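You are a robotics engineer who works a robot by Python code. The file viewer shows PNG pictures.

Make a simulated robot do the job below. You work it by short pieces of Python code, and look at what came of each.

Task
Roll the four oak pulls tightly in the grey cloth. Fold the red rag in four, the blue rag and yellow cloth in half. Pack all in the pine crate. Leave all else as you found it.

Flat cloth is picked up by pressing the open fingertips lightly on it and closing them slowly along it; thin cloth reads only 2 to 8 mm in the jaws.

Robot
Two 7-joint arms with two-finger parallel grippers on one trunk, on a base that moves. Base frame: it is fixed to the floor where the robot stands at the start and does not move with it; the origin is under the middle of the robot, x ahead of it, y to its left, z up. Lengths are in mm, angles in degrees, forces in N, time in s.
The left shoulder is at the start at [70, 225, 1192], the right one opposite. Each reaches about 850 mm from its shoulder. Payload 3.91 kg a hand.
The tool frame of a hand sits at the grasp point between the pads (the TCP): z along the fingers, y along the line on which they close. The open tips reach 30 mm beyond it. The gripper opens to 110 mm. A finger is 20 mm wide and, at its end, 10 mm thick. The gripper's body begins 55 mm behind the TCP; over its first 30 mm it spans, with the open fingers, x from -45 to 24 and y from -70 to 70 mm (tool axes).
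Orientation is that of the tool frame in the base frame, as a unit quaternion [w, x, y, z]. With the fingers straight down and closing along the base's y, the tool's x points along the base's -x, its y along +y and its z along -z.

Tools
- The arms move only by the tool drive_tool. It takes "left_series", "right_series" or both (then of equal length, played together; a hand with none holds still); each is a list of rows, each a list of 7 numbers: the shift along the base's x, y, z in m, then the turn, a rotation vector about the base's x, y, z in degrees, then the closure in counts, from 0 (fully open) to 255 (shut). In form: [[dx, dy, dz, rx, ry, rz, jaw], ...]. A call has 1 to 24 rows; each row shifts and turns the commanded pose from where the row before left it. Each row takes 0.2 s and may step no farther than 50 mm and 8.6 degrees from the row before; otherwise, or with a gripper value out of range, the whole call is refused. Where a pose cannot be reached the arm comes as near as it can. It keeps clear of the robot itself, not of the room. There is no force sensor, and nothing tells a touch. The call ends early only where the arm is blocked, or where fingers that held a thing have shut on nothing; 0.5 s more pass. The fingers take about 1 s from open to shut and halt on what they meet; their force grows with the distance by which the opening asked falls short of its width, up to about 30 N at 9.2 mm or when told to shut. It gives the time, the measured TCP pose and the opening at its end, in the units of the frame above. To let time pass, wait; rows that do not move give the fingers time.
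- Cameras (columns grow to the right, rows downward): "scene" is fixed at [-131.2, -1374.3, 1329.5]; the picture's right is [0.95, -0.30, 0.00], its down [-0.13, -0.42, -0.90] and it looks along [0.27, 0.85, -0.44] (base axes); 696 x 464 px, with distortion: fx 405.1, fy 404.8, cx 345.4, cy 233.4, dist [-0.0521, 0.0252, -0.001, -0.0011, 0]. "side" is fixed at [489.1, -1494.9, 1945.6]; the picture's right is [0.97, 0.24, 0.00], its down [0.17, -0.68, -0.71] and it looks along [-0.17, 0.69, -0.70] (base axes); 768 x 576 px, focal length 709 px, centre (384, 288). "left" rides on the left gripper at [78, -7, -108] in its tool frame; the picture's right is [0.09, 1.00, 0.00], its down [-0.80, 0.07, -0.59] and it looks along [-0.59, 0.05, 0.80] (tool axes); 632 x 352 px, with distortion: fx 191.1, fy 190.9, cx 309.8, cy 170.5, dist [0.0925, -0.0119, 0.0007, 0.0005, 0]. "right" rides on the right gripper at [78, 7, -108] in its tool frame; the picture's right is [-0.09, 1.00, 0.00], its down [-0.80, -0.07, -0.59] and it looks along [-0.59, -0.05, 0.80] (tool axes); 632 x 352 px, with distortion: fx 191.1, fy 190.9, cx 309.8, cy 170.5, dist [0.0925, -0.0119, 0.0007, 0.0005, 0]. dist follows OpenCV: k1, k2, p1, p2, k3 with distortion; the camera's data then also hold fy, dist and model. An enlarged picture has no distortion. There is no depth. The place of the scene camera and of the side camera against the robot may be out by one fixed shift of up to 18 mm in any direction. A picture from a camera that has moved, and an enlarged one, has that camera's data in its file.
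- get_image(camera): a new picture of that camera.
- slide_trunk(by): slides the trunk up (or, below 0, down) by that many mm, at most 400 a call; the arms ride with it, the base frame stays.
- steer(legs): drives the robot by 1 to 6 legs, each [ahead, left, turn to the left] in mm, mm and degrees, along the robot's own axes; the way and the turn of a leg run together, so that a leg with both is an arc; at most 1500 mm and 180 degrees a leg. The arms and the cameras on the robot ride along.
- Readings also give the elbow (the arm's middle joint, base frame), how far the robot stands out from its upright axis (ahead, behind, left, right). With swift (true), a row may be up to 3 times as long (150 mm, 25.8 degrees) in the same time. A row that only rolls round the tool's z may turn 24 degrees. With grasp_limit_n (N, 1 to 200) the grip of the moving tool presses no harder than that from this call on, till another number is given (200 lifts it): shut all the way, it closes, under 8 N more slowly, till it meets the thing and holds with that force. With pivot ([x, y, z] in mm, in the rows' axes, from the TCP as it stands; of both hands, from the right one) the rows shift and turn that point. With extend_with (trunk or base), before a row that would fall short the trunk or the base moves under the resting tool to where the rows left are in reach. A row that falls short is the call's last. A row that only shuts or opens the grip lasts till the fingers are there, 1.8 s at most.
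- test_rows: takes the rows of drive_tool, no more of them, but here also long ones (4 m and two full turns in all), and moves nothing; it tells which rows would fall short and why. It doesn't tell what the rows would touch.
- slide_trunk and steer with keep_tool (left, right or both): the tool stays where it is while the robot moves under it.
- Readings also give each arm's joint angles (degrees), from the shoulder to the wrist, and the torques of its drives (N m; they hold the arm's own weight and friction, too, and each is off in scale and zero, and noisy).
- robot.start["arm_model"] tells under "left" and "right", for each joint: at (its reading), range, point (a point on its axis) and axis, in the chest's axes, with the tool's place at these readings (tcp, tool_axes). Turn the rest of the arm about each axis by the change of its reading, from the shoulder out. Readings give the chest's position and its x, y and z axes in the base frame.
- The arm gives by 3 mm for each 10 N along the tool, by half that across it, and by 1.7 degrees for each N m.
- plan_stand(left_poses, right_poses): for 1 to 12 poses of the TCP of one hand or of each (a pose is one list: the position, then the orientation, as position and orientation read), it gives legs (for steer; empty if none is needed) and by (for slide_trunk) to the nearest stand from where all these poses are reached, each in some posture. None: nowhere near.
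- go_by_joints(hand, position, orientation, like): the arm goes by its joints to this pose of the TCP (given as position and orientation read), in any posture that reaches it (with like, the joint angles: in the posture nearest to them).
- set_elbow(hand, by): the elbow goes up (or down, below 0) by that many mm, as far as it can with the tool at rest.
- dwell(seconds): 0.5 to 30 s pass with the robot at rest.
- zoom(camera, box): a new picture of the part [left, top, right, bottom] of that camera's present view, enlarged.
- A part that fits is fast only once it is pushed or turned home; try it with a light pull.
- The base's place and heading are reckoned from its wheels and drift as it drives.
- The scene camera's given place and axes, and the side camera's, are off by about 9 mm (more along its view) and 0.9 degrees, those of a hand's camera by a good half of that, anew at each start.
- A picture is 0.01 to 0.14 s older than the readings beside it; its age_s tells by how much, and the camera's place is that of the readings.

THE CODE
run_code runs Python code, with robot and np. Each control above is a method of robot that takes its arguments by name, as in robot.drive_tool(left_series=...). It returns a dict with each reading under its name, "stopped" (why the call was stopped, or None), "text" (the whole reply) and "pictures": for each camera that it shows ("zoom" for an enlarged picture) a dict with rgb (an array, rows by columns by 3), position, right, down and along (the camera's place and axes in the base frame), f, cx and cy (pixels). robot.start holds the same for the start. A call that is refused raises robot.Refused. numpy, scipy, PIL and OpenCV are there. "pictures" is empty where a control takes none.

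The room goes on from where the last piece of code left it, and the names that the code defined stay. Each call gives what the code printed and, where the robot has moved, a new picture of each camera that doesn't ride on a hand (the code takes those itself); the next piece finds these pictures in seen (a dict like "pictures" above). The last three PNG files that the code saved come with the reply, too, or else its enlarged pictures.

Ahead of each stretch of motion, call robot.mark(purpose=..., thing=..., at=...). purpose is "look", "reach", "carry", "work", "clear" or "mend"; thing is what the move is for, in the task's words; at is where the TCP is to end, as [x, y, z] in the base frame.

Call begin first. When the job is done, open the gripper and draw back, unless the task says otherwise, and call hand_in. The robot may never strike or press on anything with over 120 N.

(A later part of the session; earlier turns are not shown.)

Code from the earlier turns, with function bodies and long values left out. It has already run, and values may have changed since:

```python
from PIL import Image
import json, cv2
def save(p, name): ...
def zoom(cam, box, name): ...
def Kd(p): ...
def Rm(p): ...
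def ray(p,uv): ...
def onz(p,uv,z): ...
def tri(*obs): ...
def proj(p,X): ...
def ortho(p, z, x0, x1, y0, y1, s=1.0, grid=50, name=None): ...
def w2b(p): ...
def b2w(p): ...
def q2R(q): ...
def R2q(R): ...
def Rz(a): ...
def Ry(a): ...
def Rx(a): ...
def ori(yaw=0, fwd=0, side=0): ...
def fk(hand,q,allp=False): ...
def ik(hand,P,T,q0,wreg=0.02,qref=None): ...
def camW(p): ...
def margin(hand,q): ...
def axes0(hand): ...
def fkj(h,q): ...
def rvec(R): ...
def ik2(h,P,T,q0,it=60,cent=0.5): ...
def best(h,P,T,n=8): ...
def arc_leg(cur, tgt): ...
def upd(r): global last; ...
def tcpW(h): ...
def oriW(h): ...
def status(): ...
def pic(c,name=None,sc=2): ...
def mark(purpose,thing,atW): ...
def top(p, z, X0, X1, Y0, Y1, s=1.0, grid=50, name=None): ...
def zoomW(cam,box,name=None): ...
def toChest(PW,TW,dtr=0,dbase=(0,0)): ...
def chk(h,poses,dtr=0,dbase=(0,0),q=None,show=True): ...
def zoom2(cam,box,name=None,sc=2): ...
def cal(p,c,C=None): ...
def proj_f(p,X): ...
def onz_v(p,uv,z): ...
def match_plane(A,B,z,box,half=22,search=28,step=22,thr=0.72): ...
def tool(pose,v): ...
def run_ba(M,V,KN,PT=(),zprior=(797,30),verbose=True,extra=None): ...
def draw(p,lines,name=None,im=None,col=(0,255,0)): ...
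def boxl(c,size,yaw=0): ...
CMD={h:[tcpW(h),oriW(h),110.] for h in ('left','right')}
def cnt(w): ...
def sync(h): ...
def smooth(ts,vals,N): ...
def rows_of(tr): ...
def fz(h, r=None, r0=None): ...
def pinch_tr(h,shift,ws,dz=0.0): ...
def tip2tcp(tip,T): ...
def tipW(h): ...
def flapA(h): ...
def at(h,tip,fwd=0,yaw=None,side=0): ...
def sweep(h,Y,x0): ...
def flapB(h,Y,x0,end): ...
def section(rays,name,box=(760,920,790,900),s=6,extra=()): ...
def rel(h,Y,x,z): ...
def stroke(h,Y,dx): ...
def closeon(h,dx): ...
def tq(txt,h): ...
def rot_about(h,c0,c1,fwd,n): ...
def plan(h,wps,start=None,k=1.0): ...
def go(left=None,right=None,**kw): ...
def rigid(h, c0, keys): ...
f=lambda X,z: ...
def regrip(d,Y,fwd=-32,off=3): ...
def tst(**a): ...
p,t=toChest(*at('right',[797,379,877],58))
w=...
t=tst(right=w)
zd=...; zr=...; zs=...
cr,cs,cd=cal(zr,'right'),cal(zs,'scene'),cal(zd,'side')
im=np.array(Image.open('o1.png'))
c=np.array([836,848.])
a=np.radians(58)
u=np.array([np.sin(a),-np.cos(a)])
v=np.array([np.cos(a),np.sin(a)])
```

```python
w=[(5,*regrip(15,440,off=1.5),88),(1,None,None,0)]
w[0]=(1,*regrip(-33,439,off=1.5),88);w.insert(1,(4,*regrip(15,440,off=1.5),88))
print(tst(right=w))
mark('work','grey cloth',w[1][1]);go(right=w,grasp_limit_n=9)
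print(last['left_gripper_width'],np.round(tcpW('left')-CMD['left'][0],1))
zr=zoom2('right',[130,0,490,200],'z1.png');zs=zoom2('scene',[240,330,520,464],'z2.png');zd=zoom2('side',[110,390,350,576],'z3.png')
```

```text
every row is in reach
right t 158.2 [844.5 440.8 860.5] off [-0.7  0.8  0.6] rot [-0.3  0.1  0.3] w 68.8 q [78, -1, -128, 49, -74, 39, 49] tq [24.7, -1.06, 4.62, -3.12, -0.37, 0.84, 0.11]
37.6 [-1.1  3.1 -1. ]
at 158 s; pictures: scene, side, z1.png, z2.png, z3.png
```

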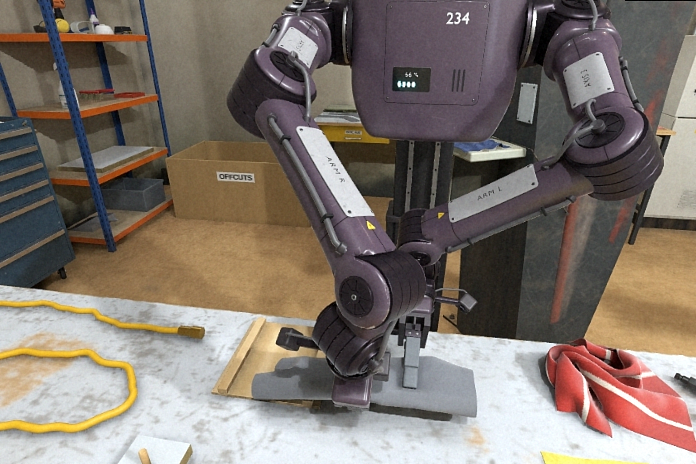

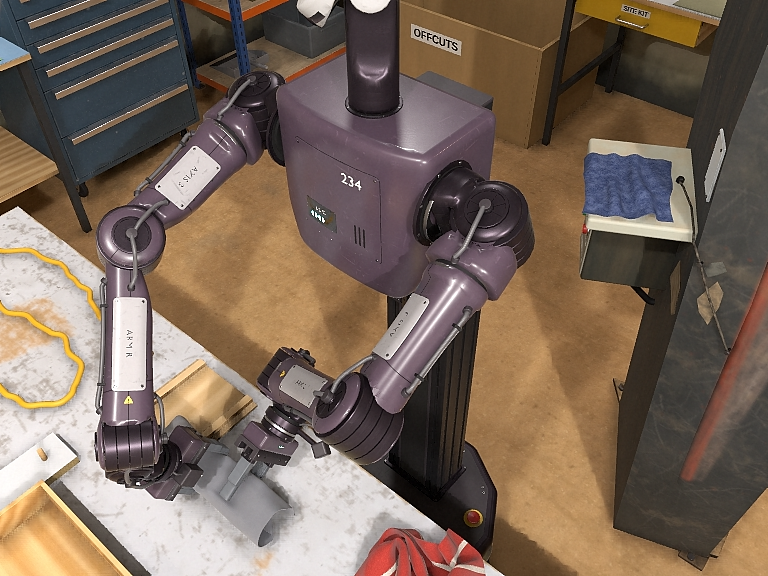

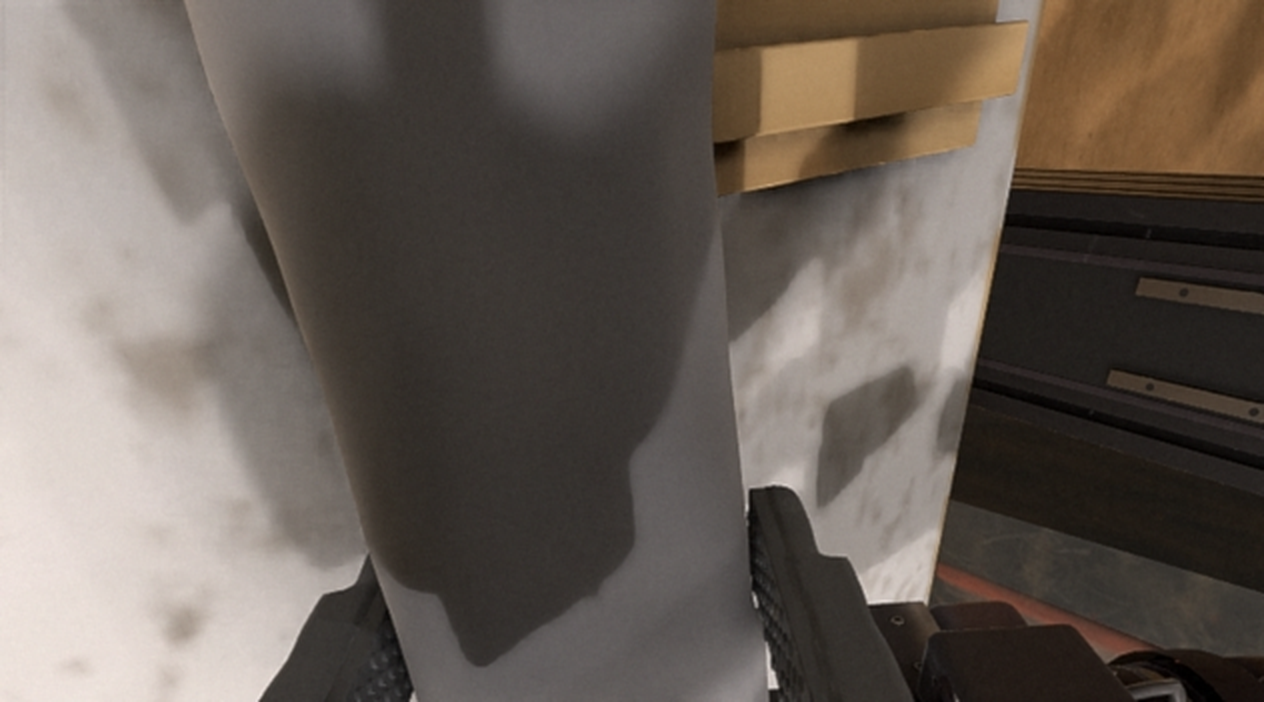

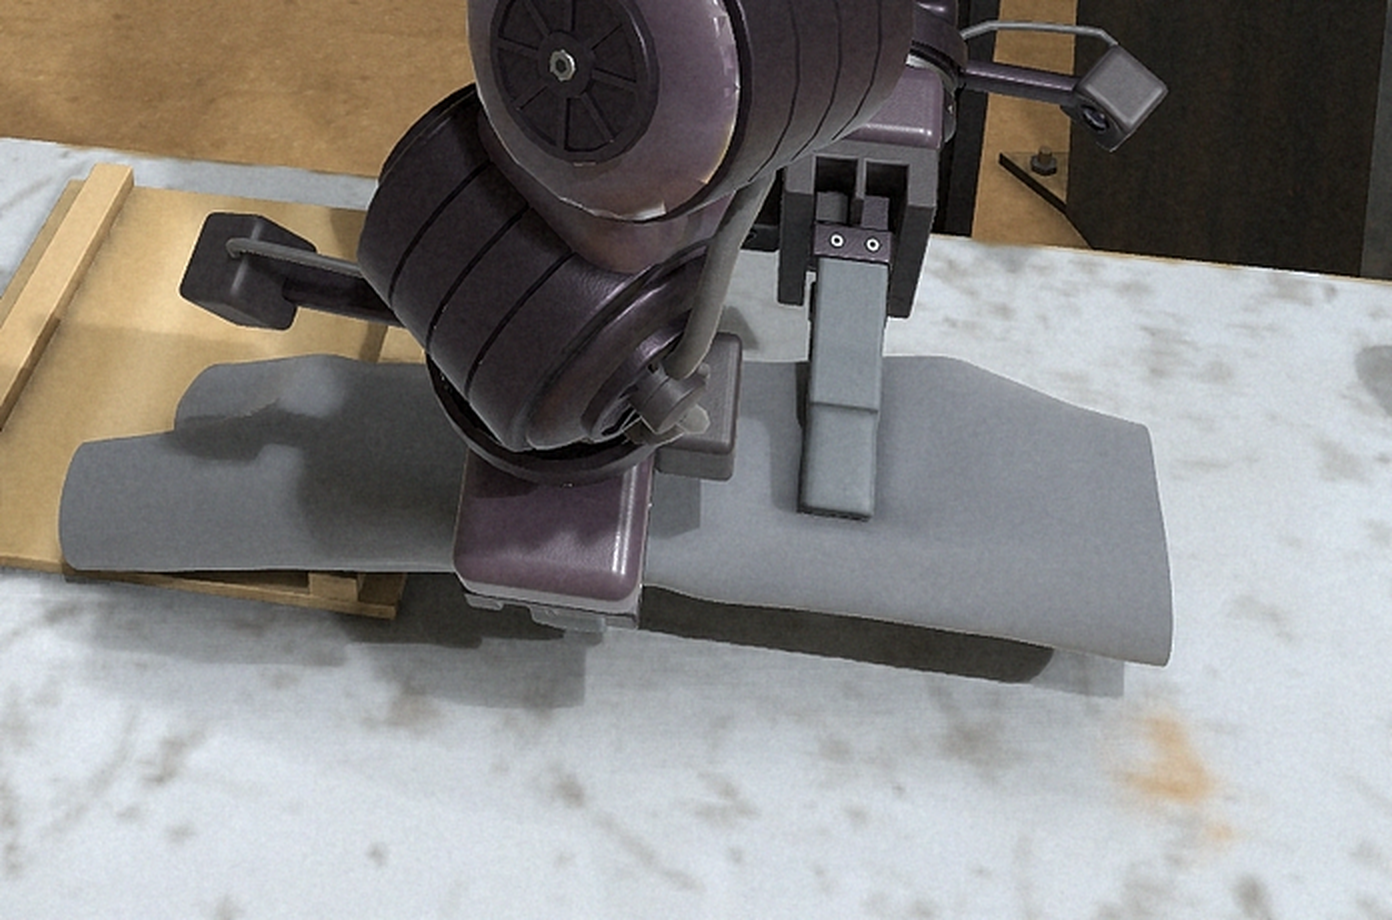

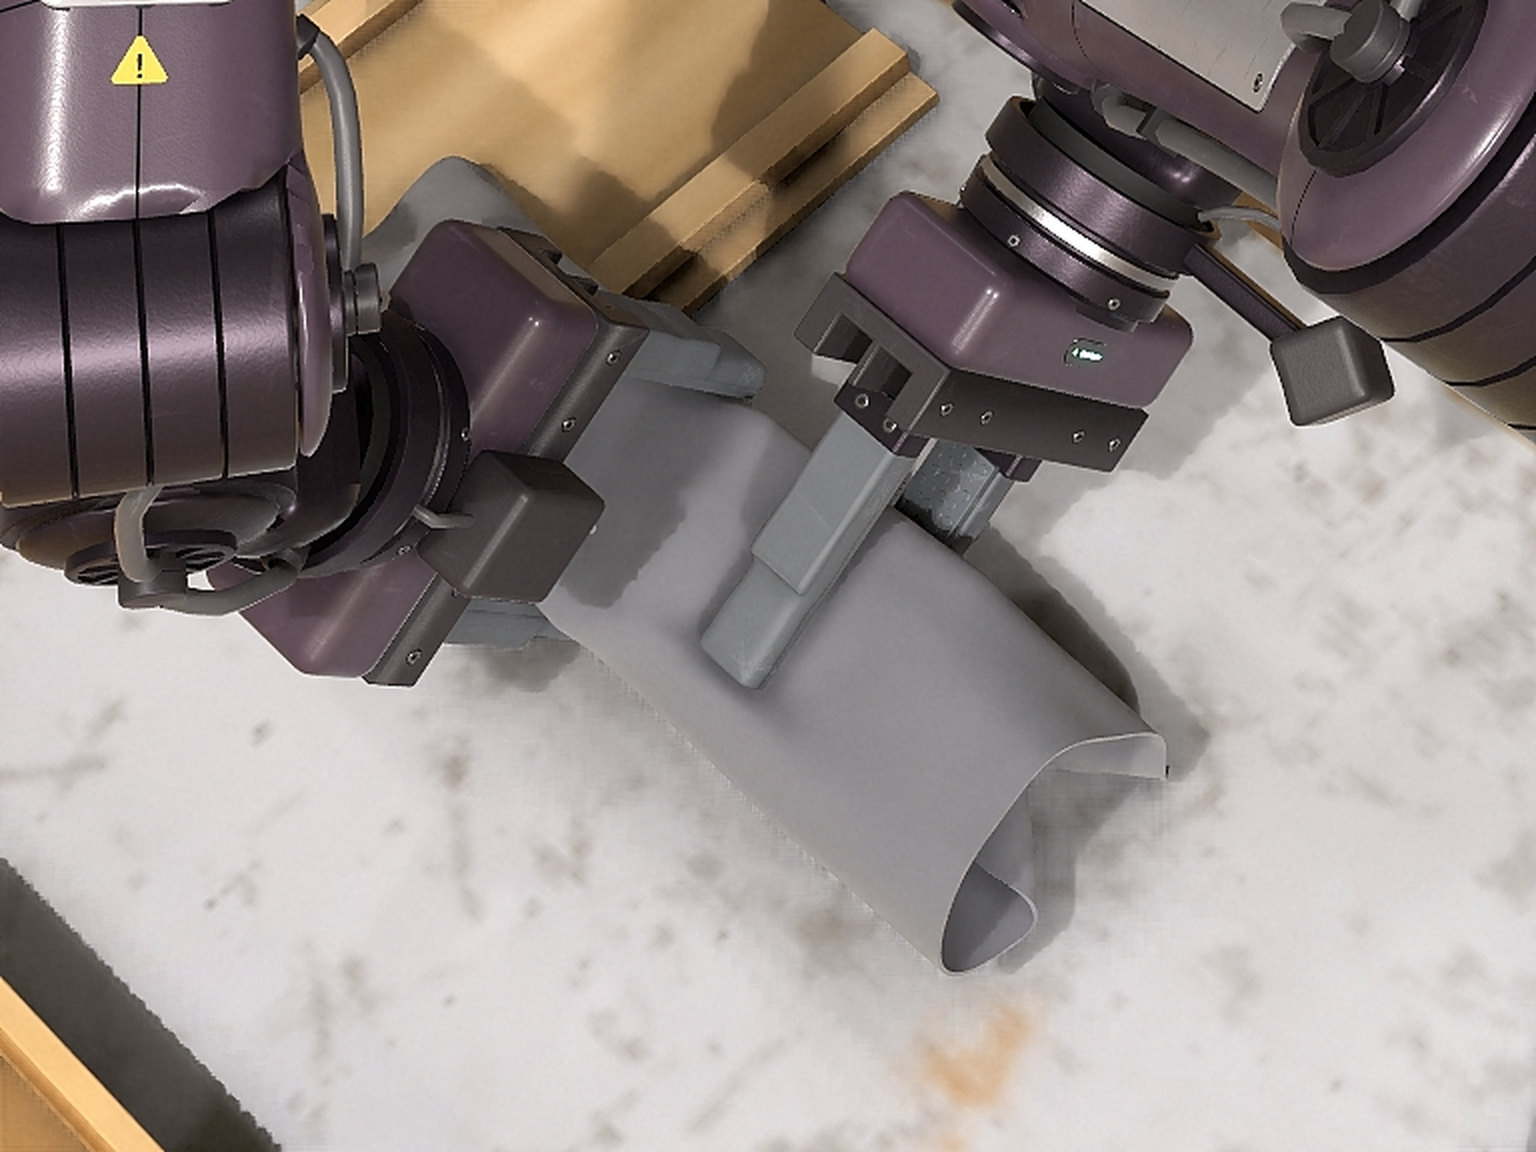

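```python
mark('mend','oak pulls',CMD['left'][0])
go(left=[(1,None,None,0)],grasp_limit_n=2)
print(last['left_gripper_width'],last['right_gripper_width'])
upd(robot.dwell(seconds=0.8));print(last['left_gripper_width'],last['right_gripper_width'],np.round(tcpW('right')-CMD['right'][0],1),np.round(tcpW('left')-CMD['left'][0],1))
zl=zoom2('left',[130,0,490,200],'z1.png');zs=zoom2('scene',[240,330,520,464],'z2.png');zd=zoom2('side',[110,390,350,576],'z3.png')
```

```text
left t 159.6 [821.5 515.3 861.5] off [-1.4  2.8 -0.8] rot [-0.2 -0.1 -0.3] w 38.8 q [65, 3, -128, 94, -53, -86, 91] tq [12.8, -3.03, 8.05, 3.59, 0.15, -1.06, -0.07]
38.8 65.6
39.2 65.6 [-0.8  0.7 -0. ] [-1.6  2.  -0.5]
at 161 s; pictures: scene, side, z1.png, z2.png, z3.png
```

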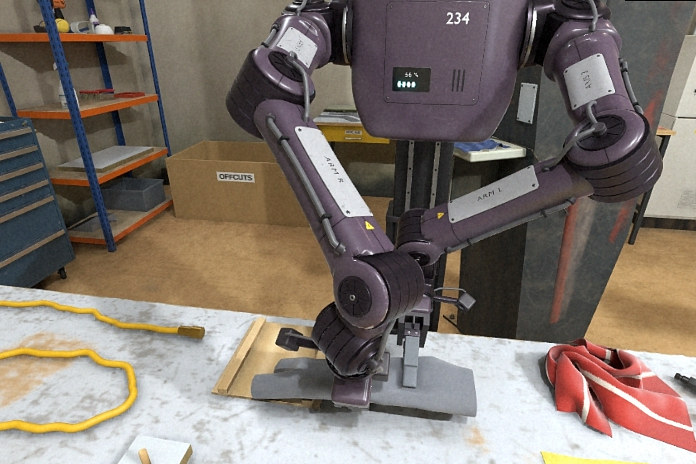

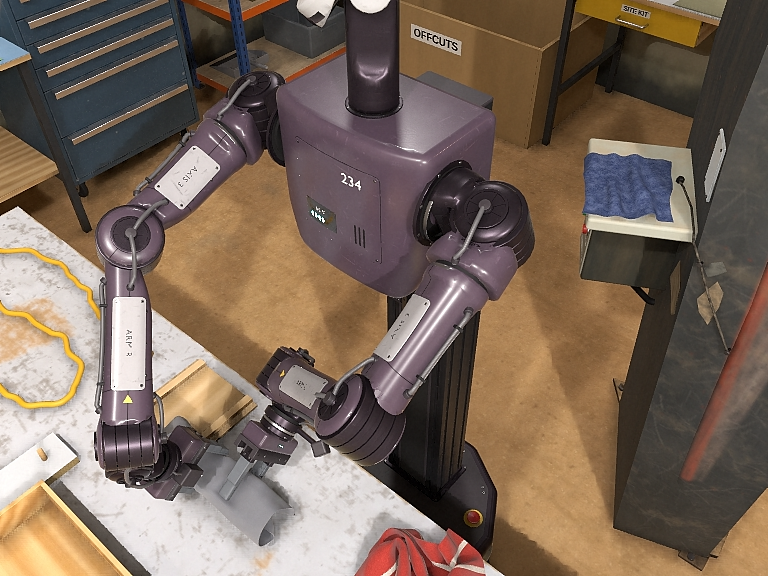

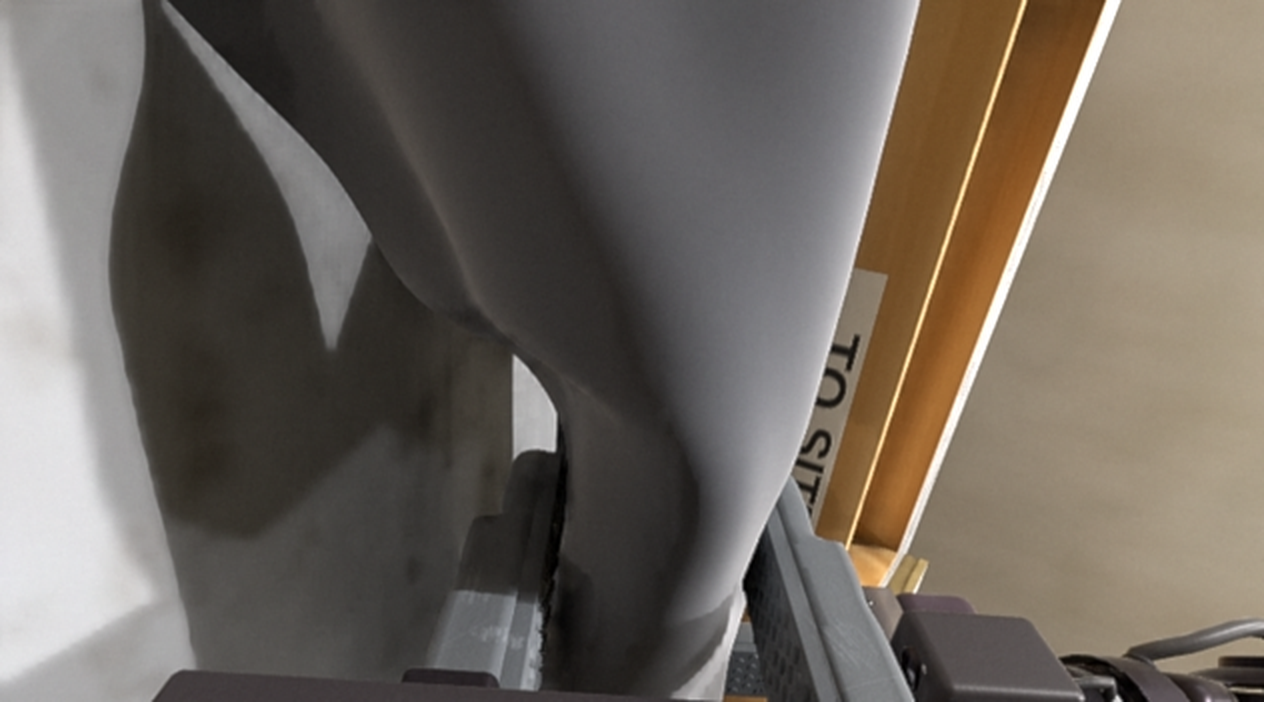

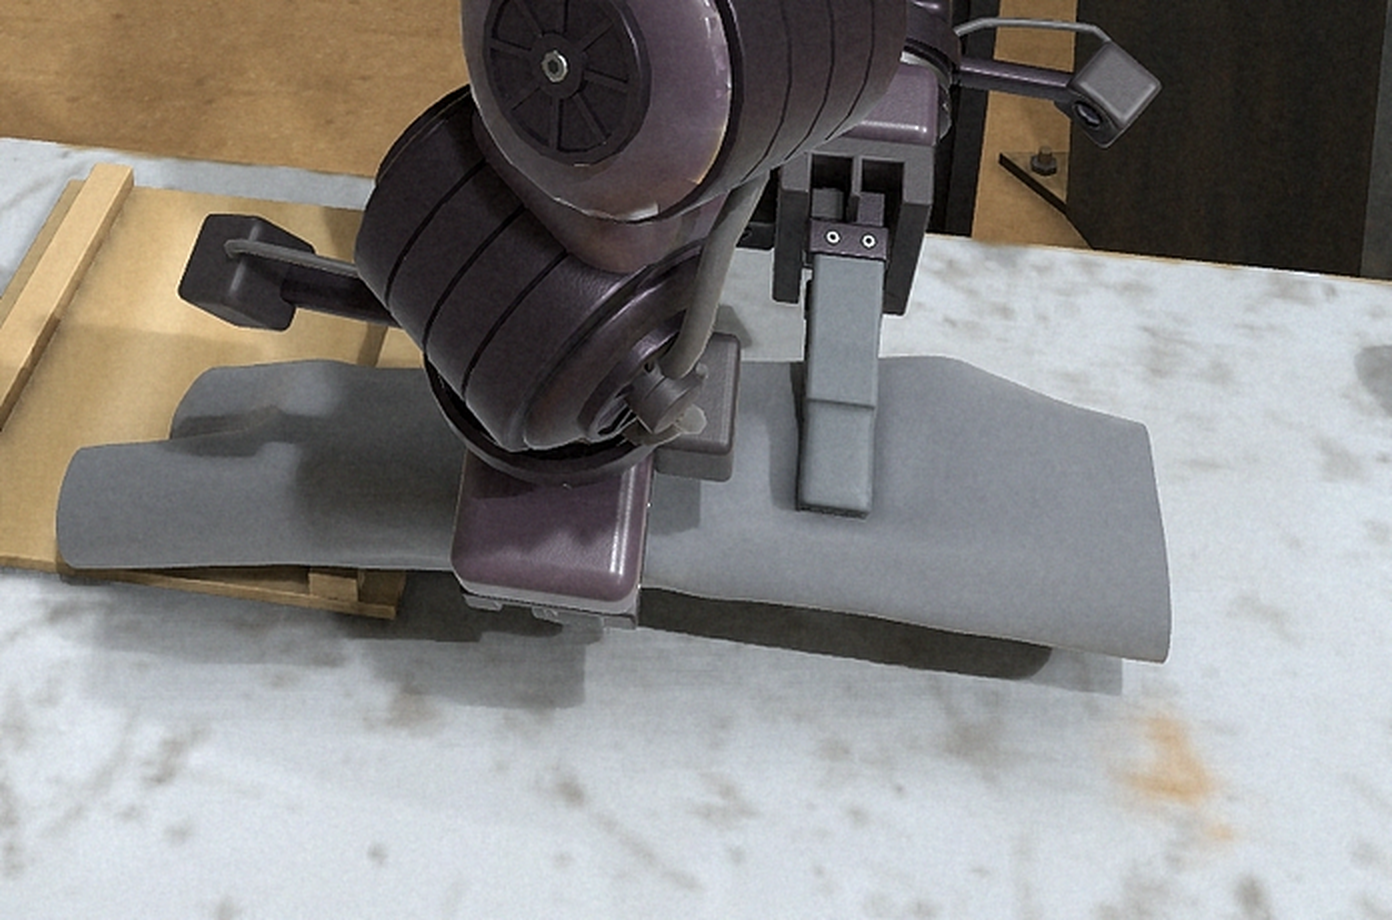

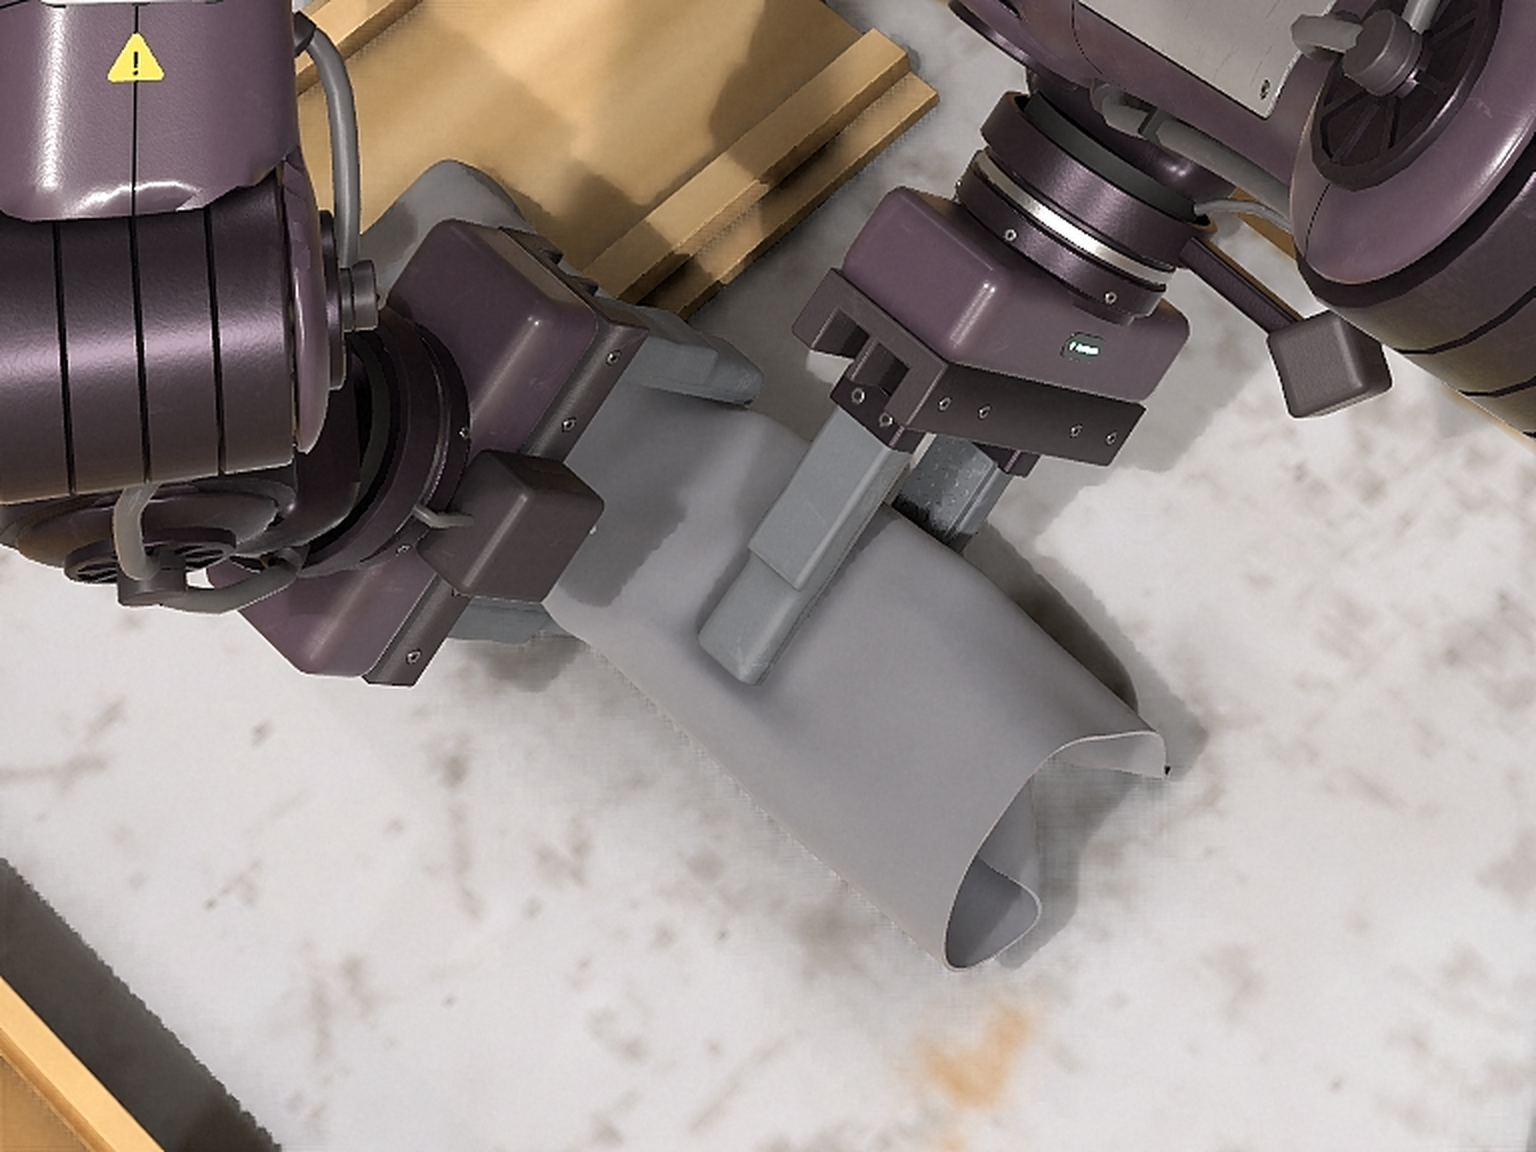

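```python
mark('clear','grey cloth',at('left',[770,560,890],55)[0])
go(left=[(1,None,None,56),(3,*at('left',[795,514,880],58),58),(3,*at('left',[765,560,890],55),58)])
print(last['right_gripper_width'],np.round(tcpW('right')-CMD['right'][0],1))
zl=zoom2('left',[130,0,490,220],'z1.png');zs=zoom2('scene',[240,330,520,464],'z2.png');zd=zoom2('side',[110,390,350,576],'z3.png')
```

```text
!! clock: 162.8
left_position: [155.3, -908.2, 901.9]
left_orientation: [0.466, 0.857, -0.193, -0.106]
left_gripper_width: 56.0
left_joint angles: [52.6, 15.7, -114.5, 108.8, -57.2, -102.6, 81.1]
left_joint torques: [9.65, -1.9, 6.93, 5.44, 0.18, -0.95, 0.03]
left_elbow: [417.0, -992.0, 1148.0]
right_position: [34.9, -951.6, 860.9]
right_orientation: [0.061, 0.211, 0.938, 0.27]
right_gripper_width: 44.4
right_joint angles: [77.5, -0.9, -127.5, 49.2, -73.8, 38.8, 48.6]
right_joint torques: [24.18, 0.25, 4.15, -2.5, -0.55, 0.26, -0.1]
right_elbow: [-53.0, -831.0, 1256.0]
left joints allow a turn about the tool's z of: [30.0, -140.0]
trunk travel left (down, up): [-827.0, 113.0]
robot x, y, heading: [286.7, -594.2, -116.4]
stands out: [600.0, 260.0, 360.0, 290.0]
chest position: [286.9, -601.8, 1332.2]
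chest axes: [[-0.4392, -0.8984, -0.0039], [0.8984, -0.4393, -0.0001], [-0.0016, -0.0035, 1.0]]
stopped in row 6 (right hand): the held thing left the tool; the commanded pose is now the measured one
left t 162.8 [752.9 531.2 901.9] off [ 12.4 -28.8  -5.3] rot [-0.1 -2.1  0.1] w 56.0 q [53, 16, -114, 109, -57, -103, 81] tq [9.65, -1.9, 6.93, 5.44, 0.18, -0.95, 0.03]
44.4 [-1.3  1.2  1. ]
at 163 s; pictures: scene, side, z1.png, z2.png, z3.png
```

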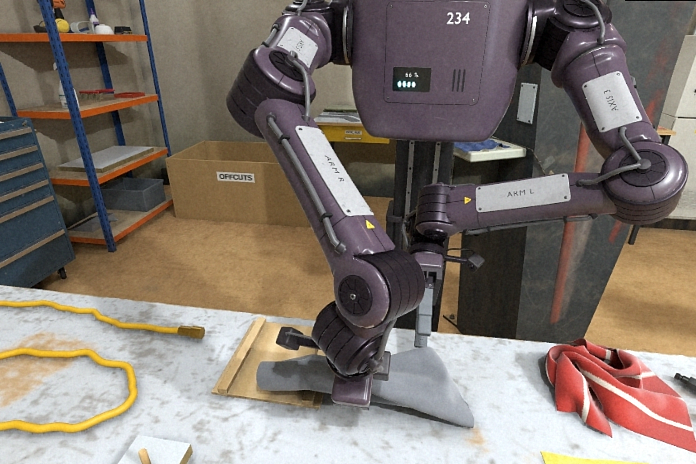

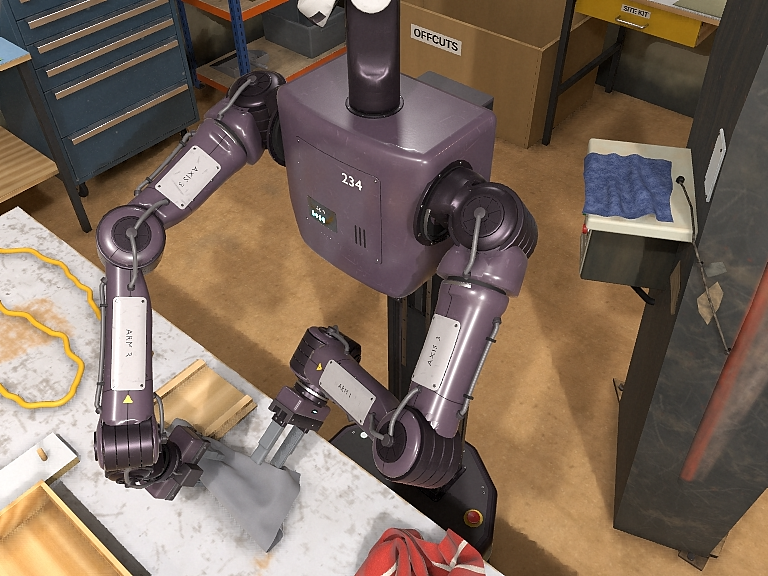

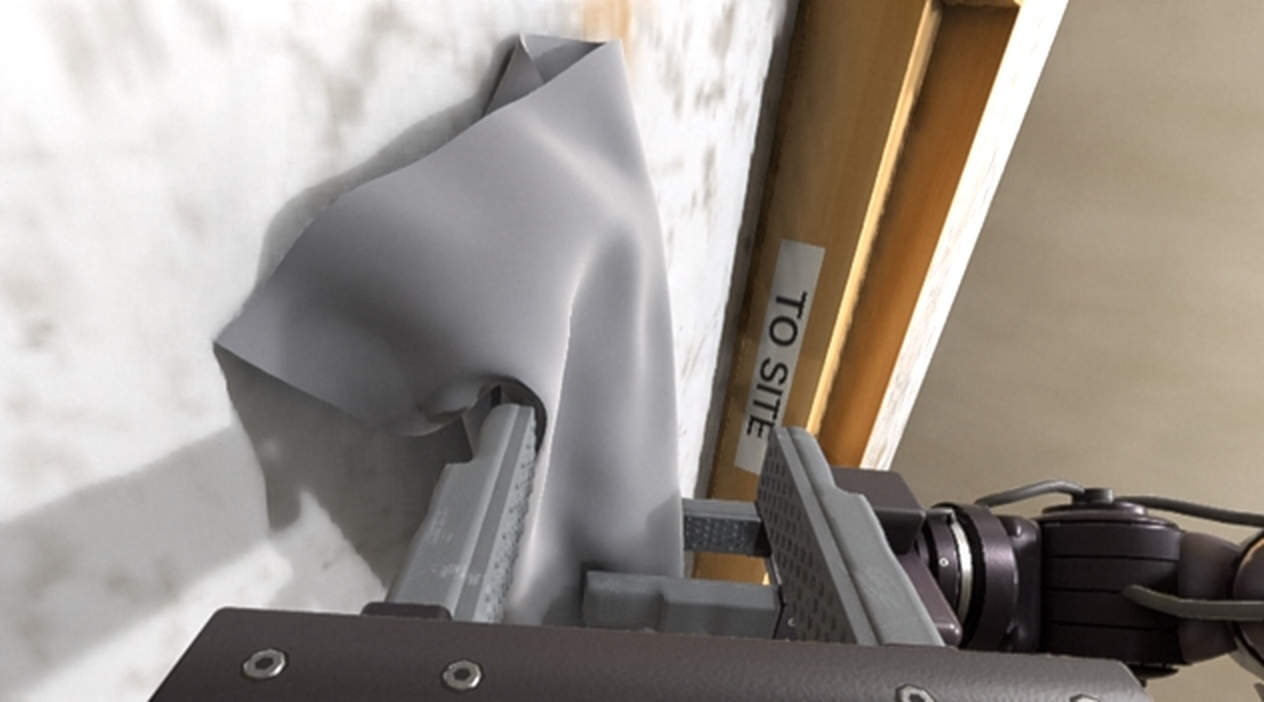

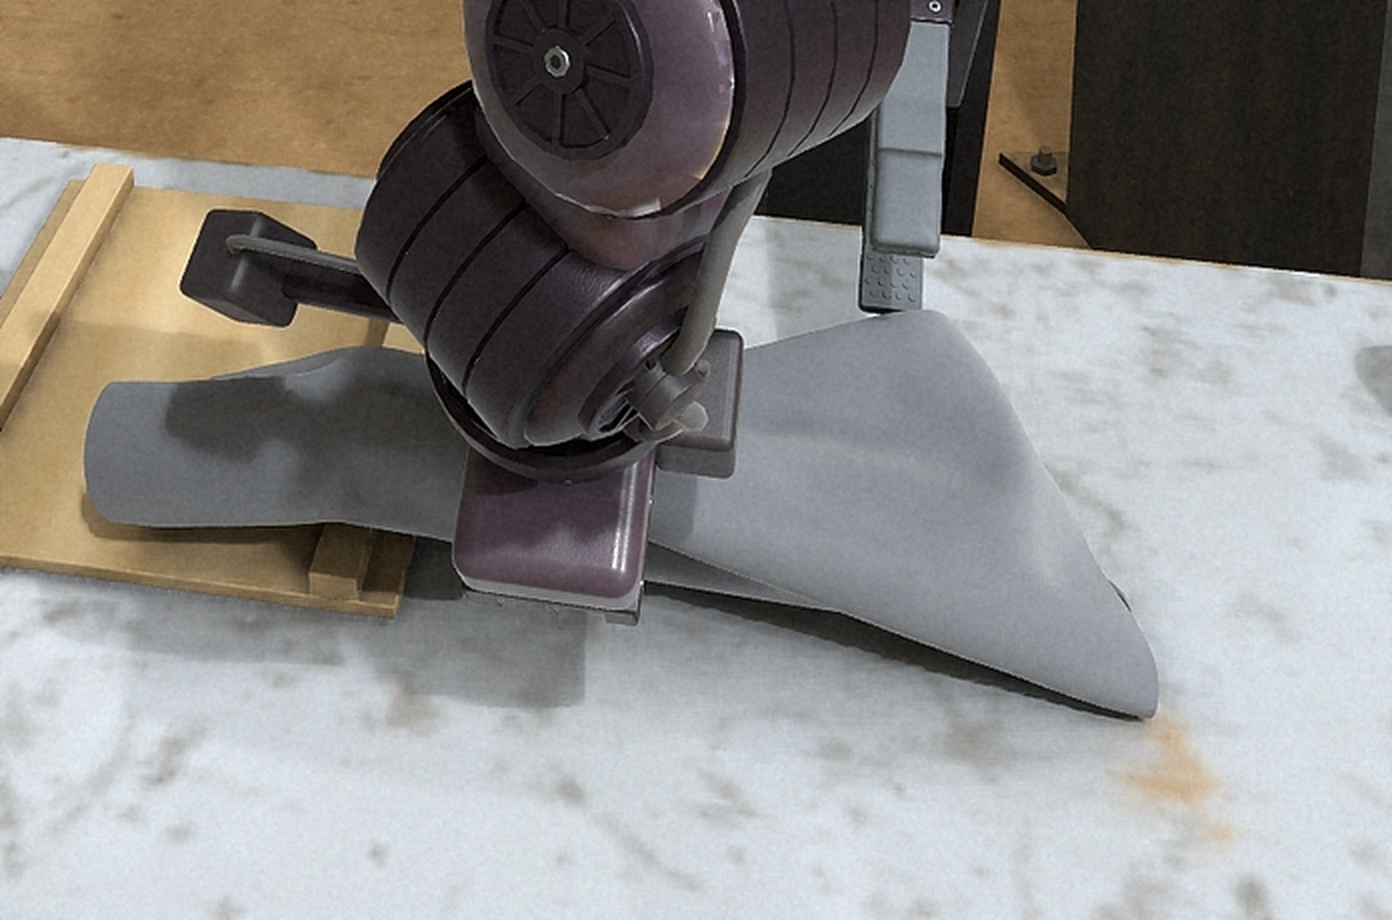

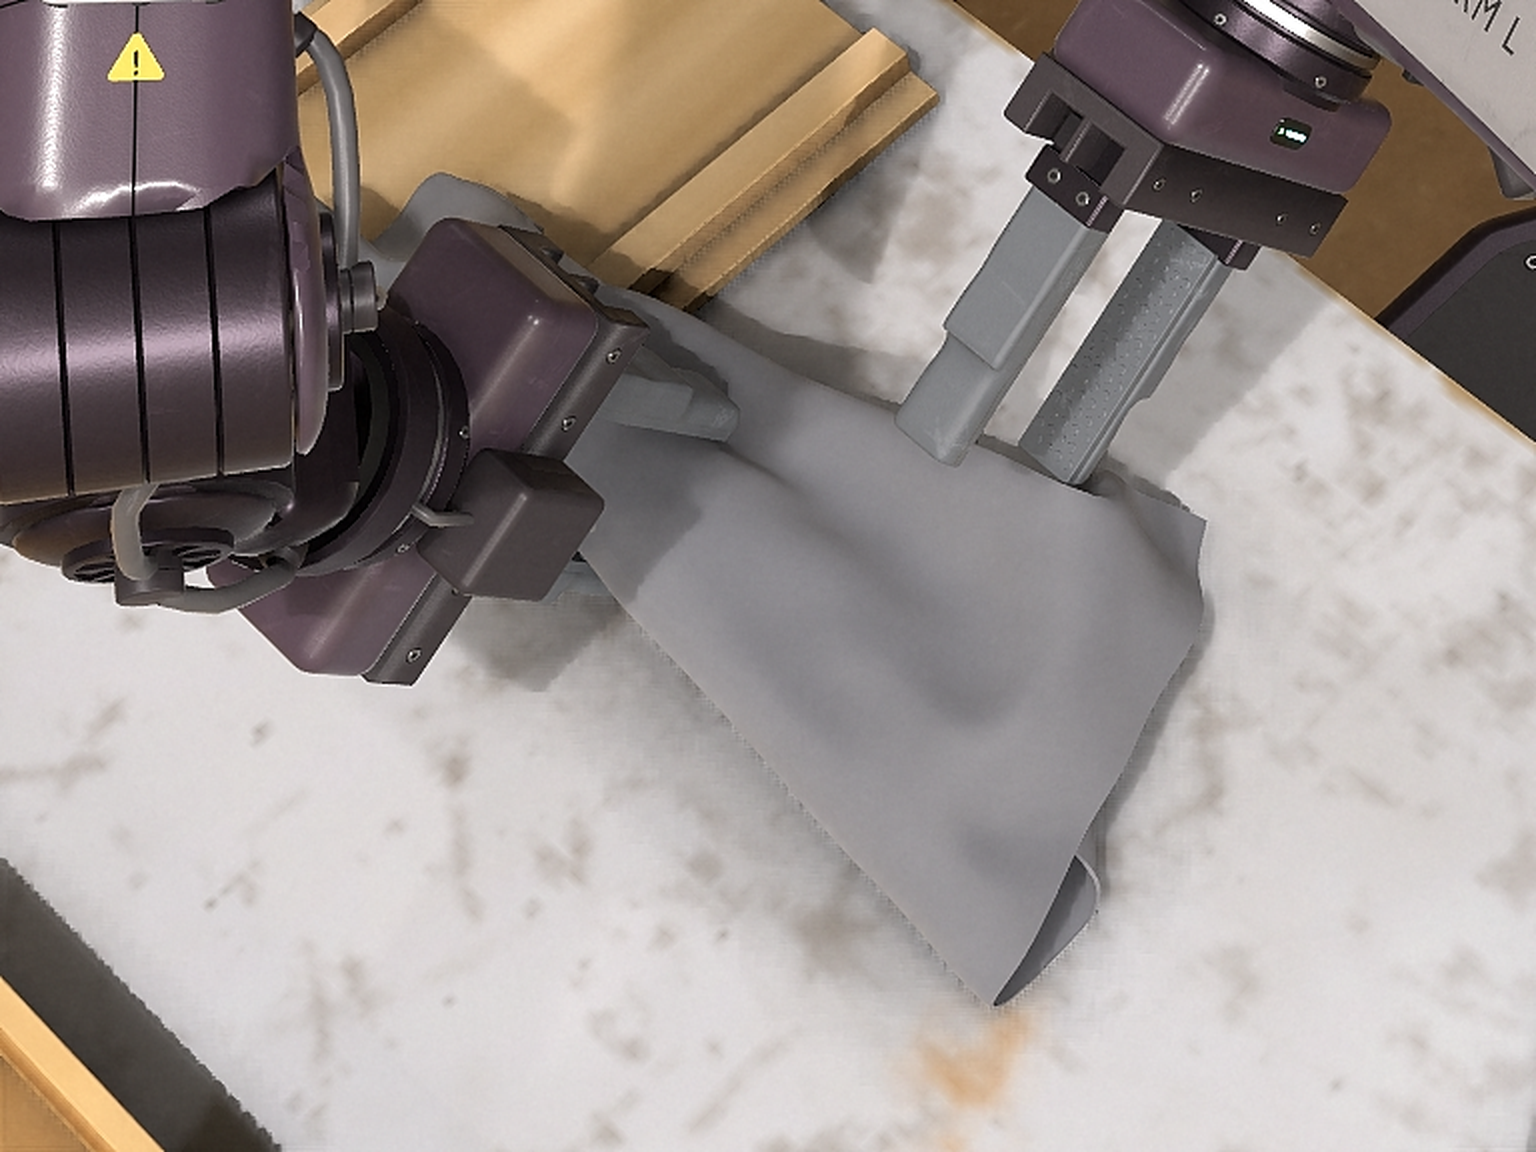

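```python
sync('left'); sync('right')
print(status())
z1=zoom2('scene',[240,330,520,464],'a.png')
z2=zoom2('side',[110,390,350,576],'b.png')
pl=pic('left','c.png')
```

```text
t 162.8 stopped stopped in row 6 (right hand): the held thing left the tool; the commanded pose is now the measured one baseW [412.9 514.6] head -116.4 chest z 1332.2
left [752.9 531.2 901.9] z [ 0.84  -0.    -0.543] y [0.543 0.002 0.84 ] w 56.0 q [52.6, 15.7, -114.5, 108.8, -57.2, -102.6, 81.1]
right [843.9 441.2 860.9] z [-0.532 -0.001 -0.847] y [-0.847 -0.002  0.532] w 44.4 q [77.5, -0.9, -127.5, 49.2, -73.8, 38.8, 48.6]
None
at 163 s; pictures: a.png, b.png, c.png
```

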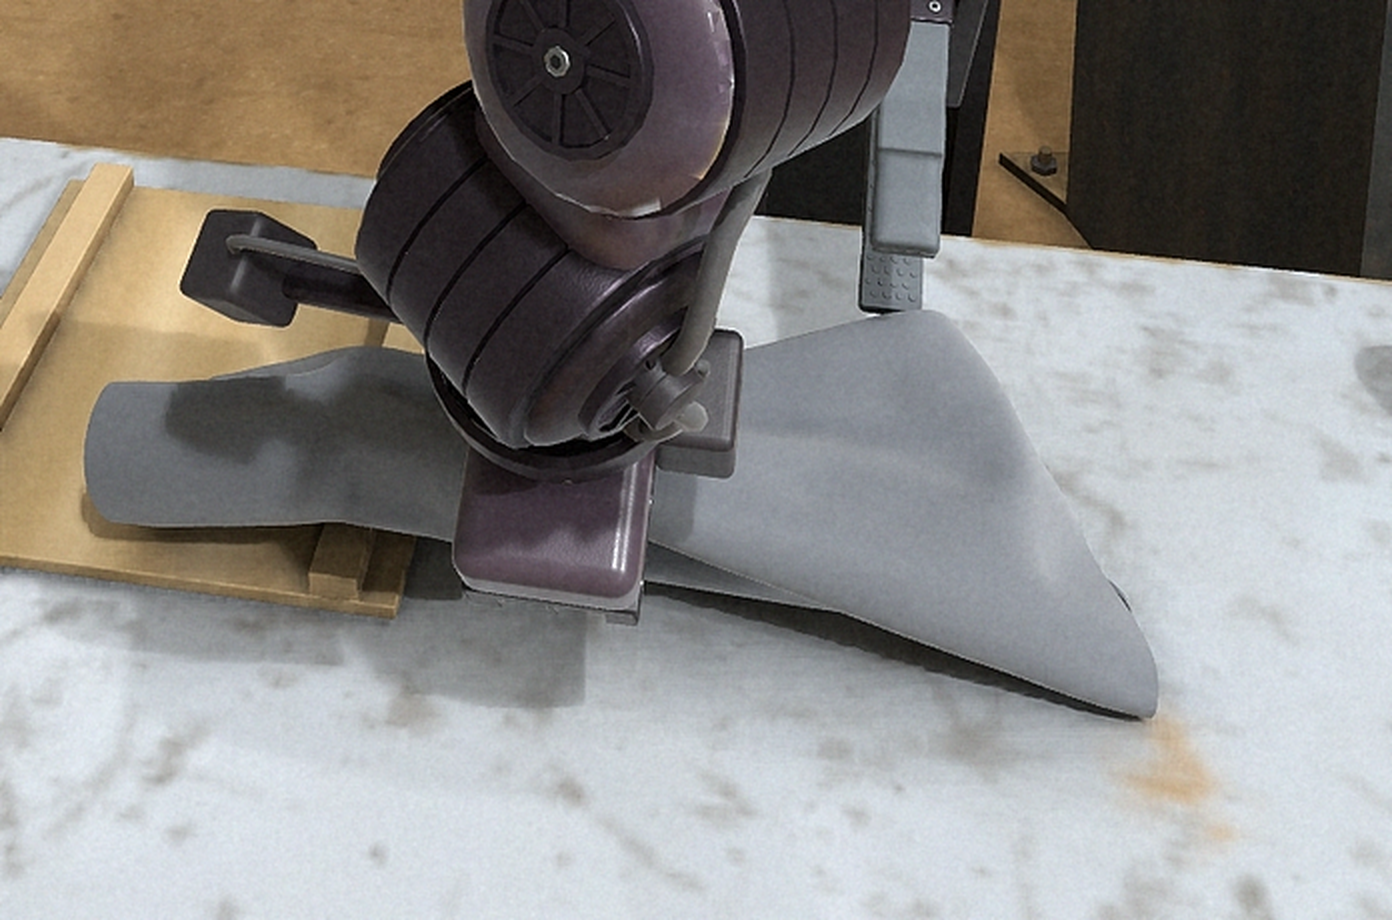

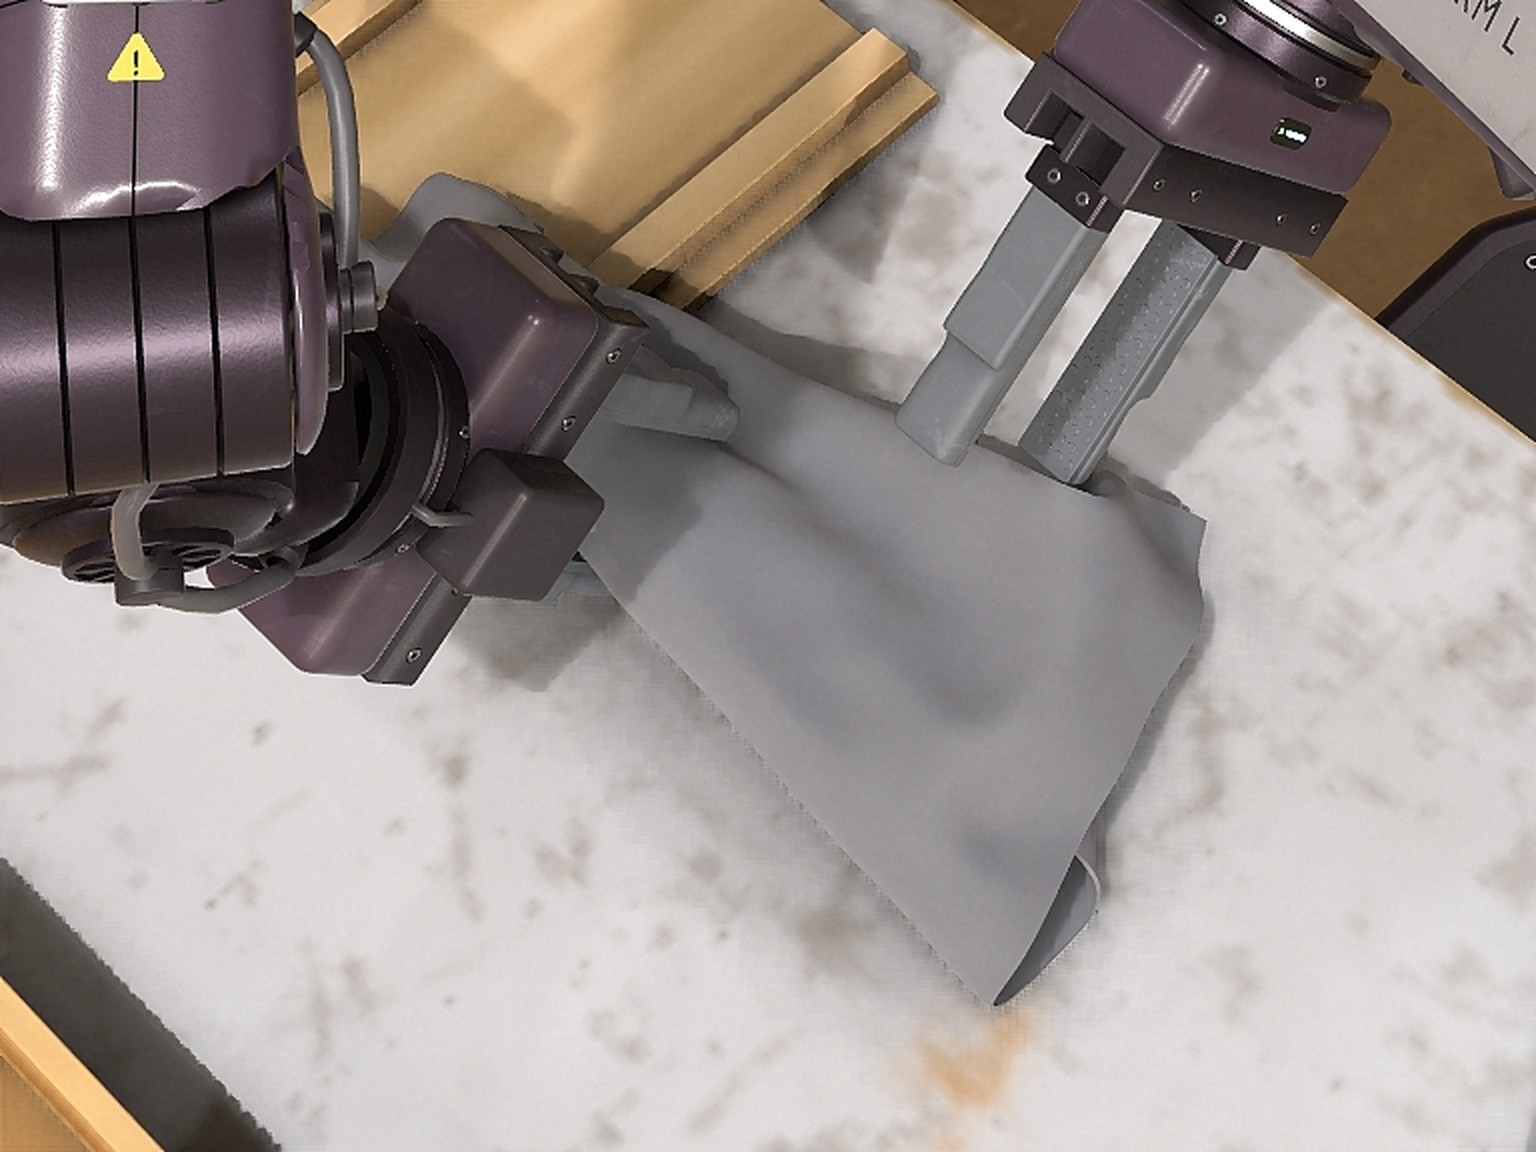

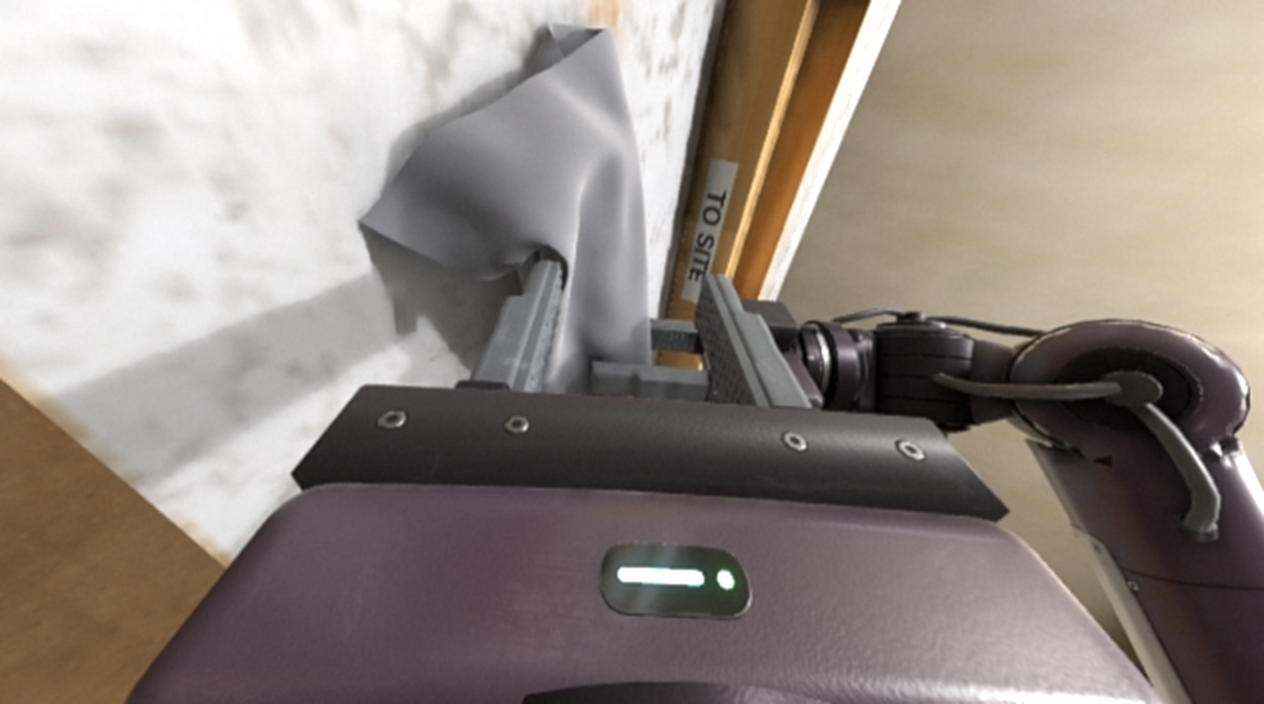

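```python
pr=pic('right','a.png')
z2=zoom2('right',[130,0,490,200],'b.png')
```

```text
at 163 s; pictures: a.png, b.png
```

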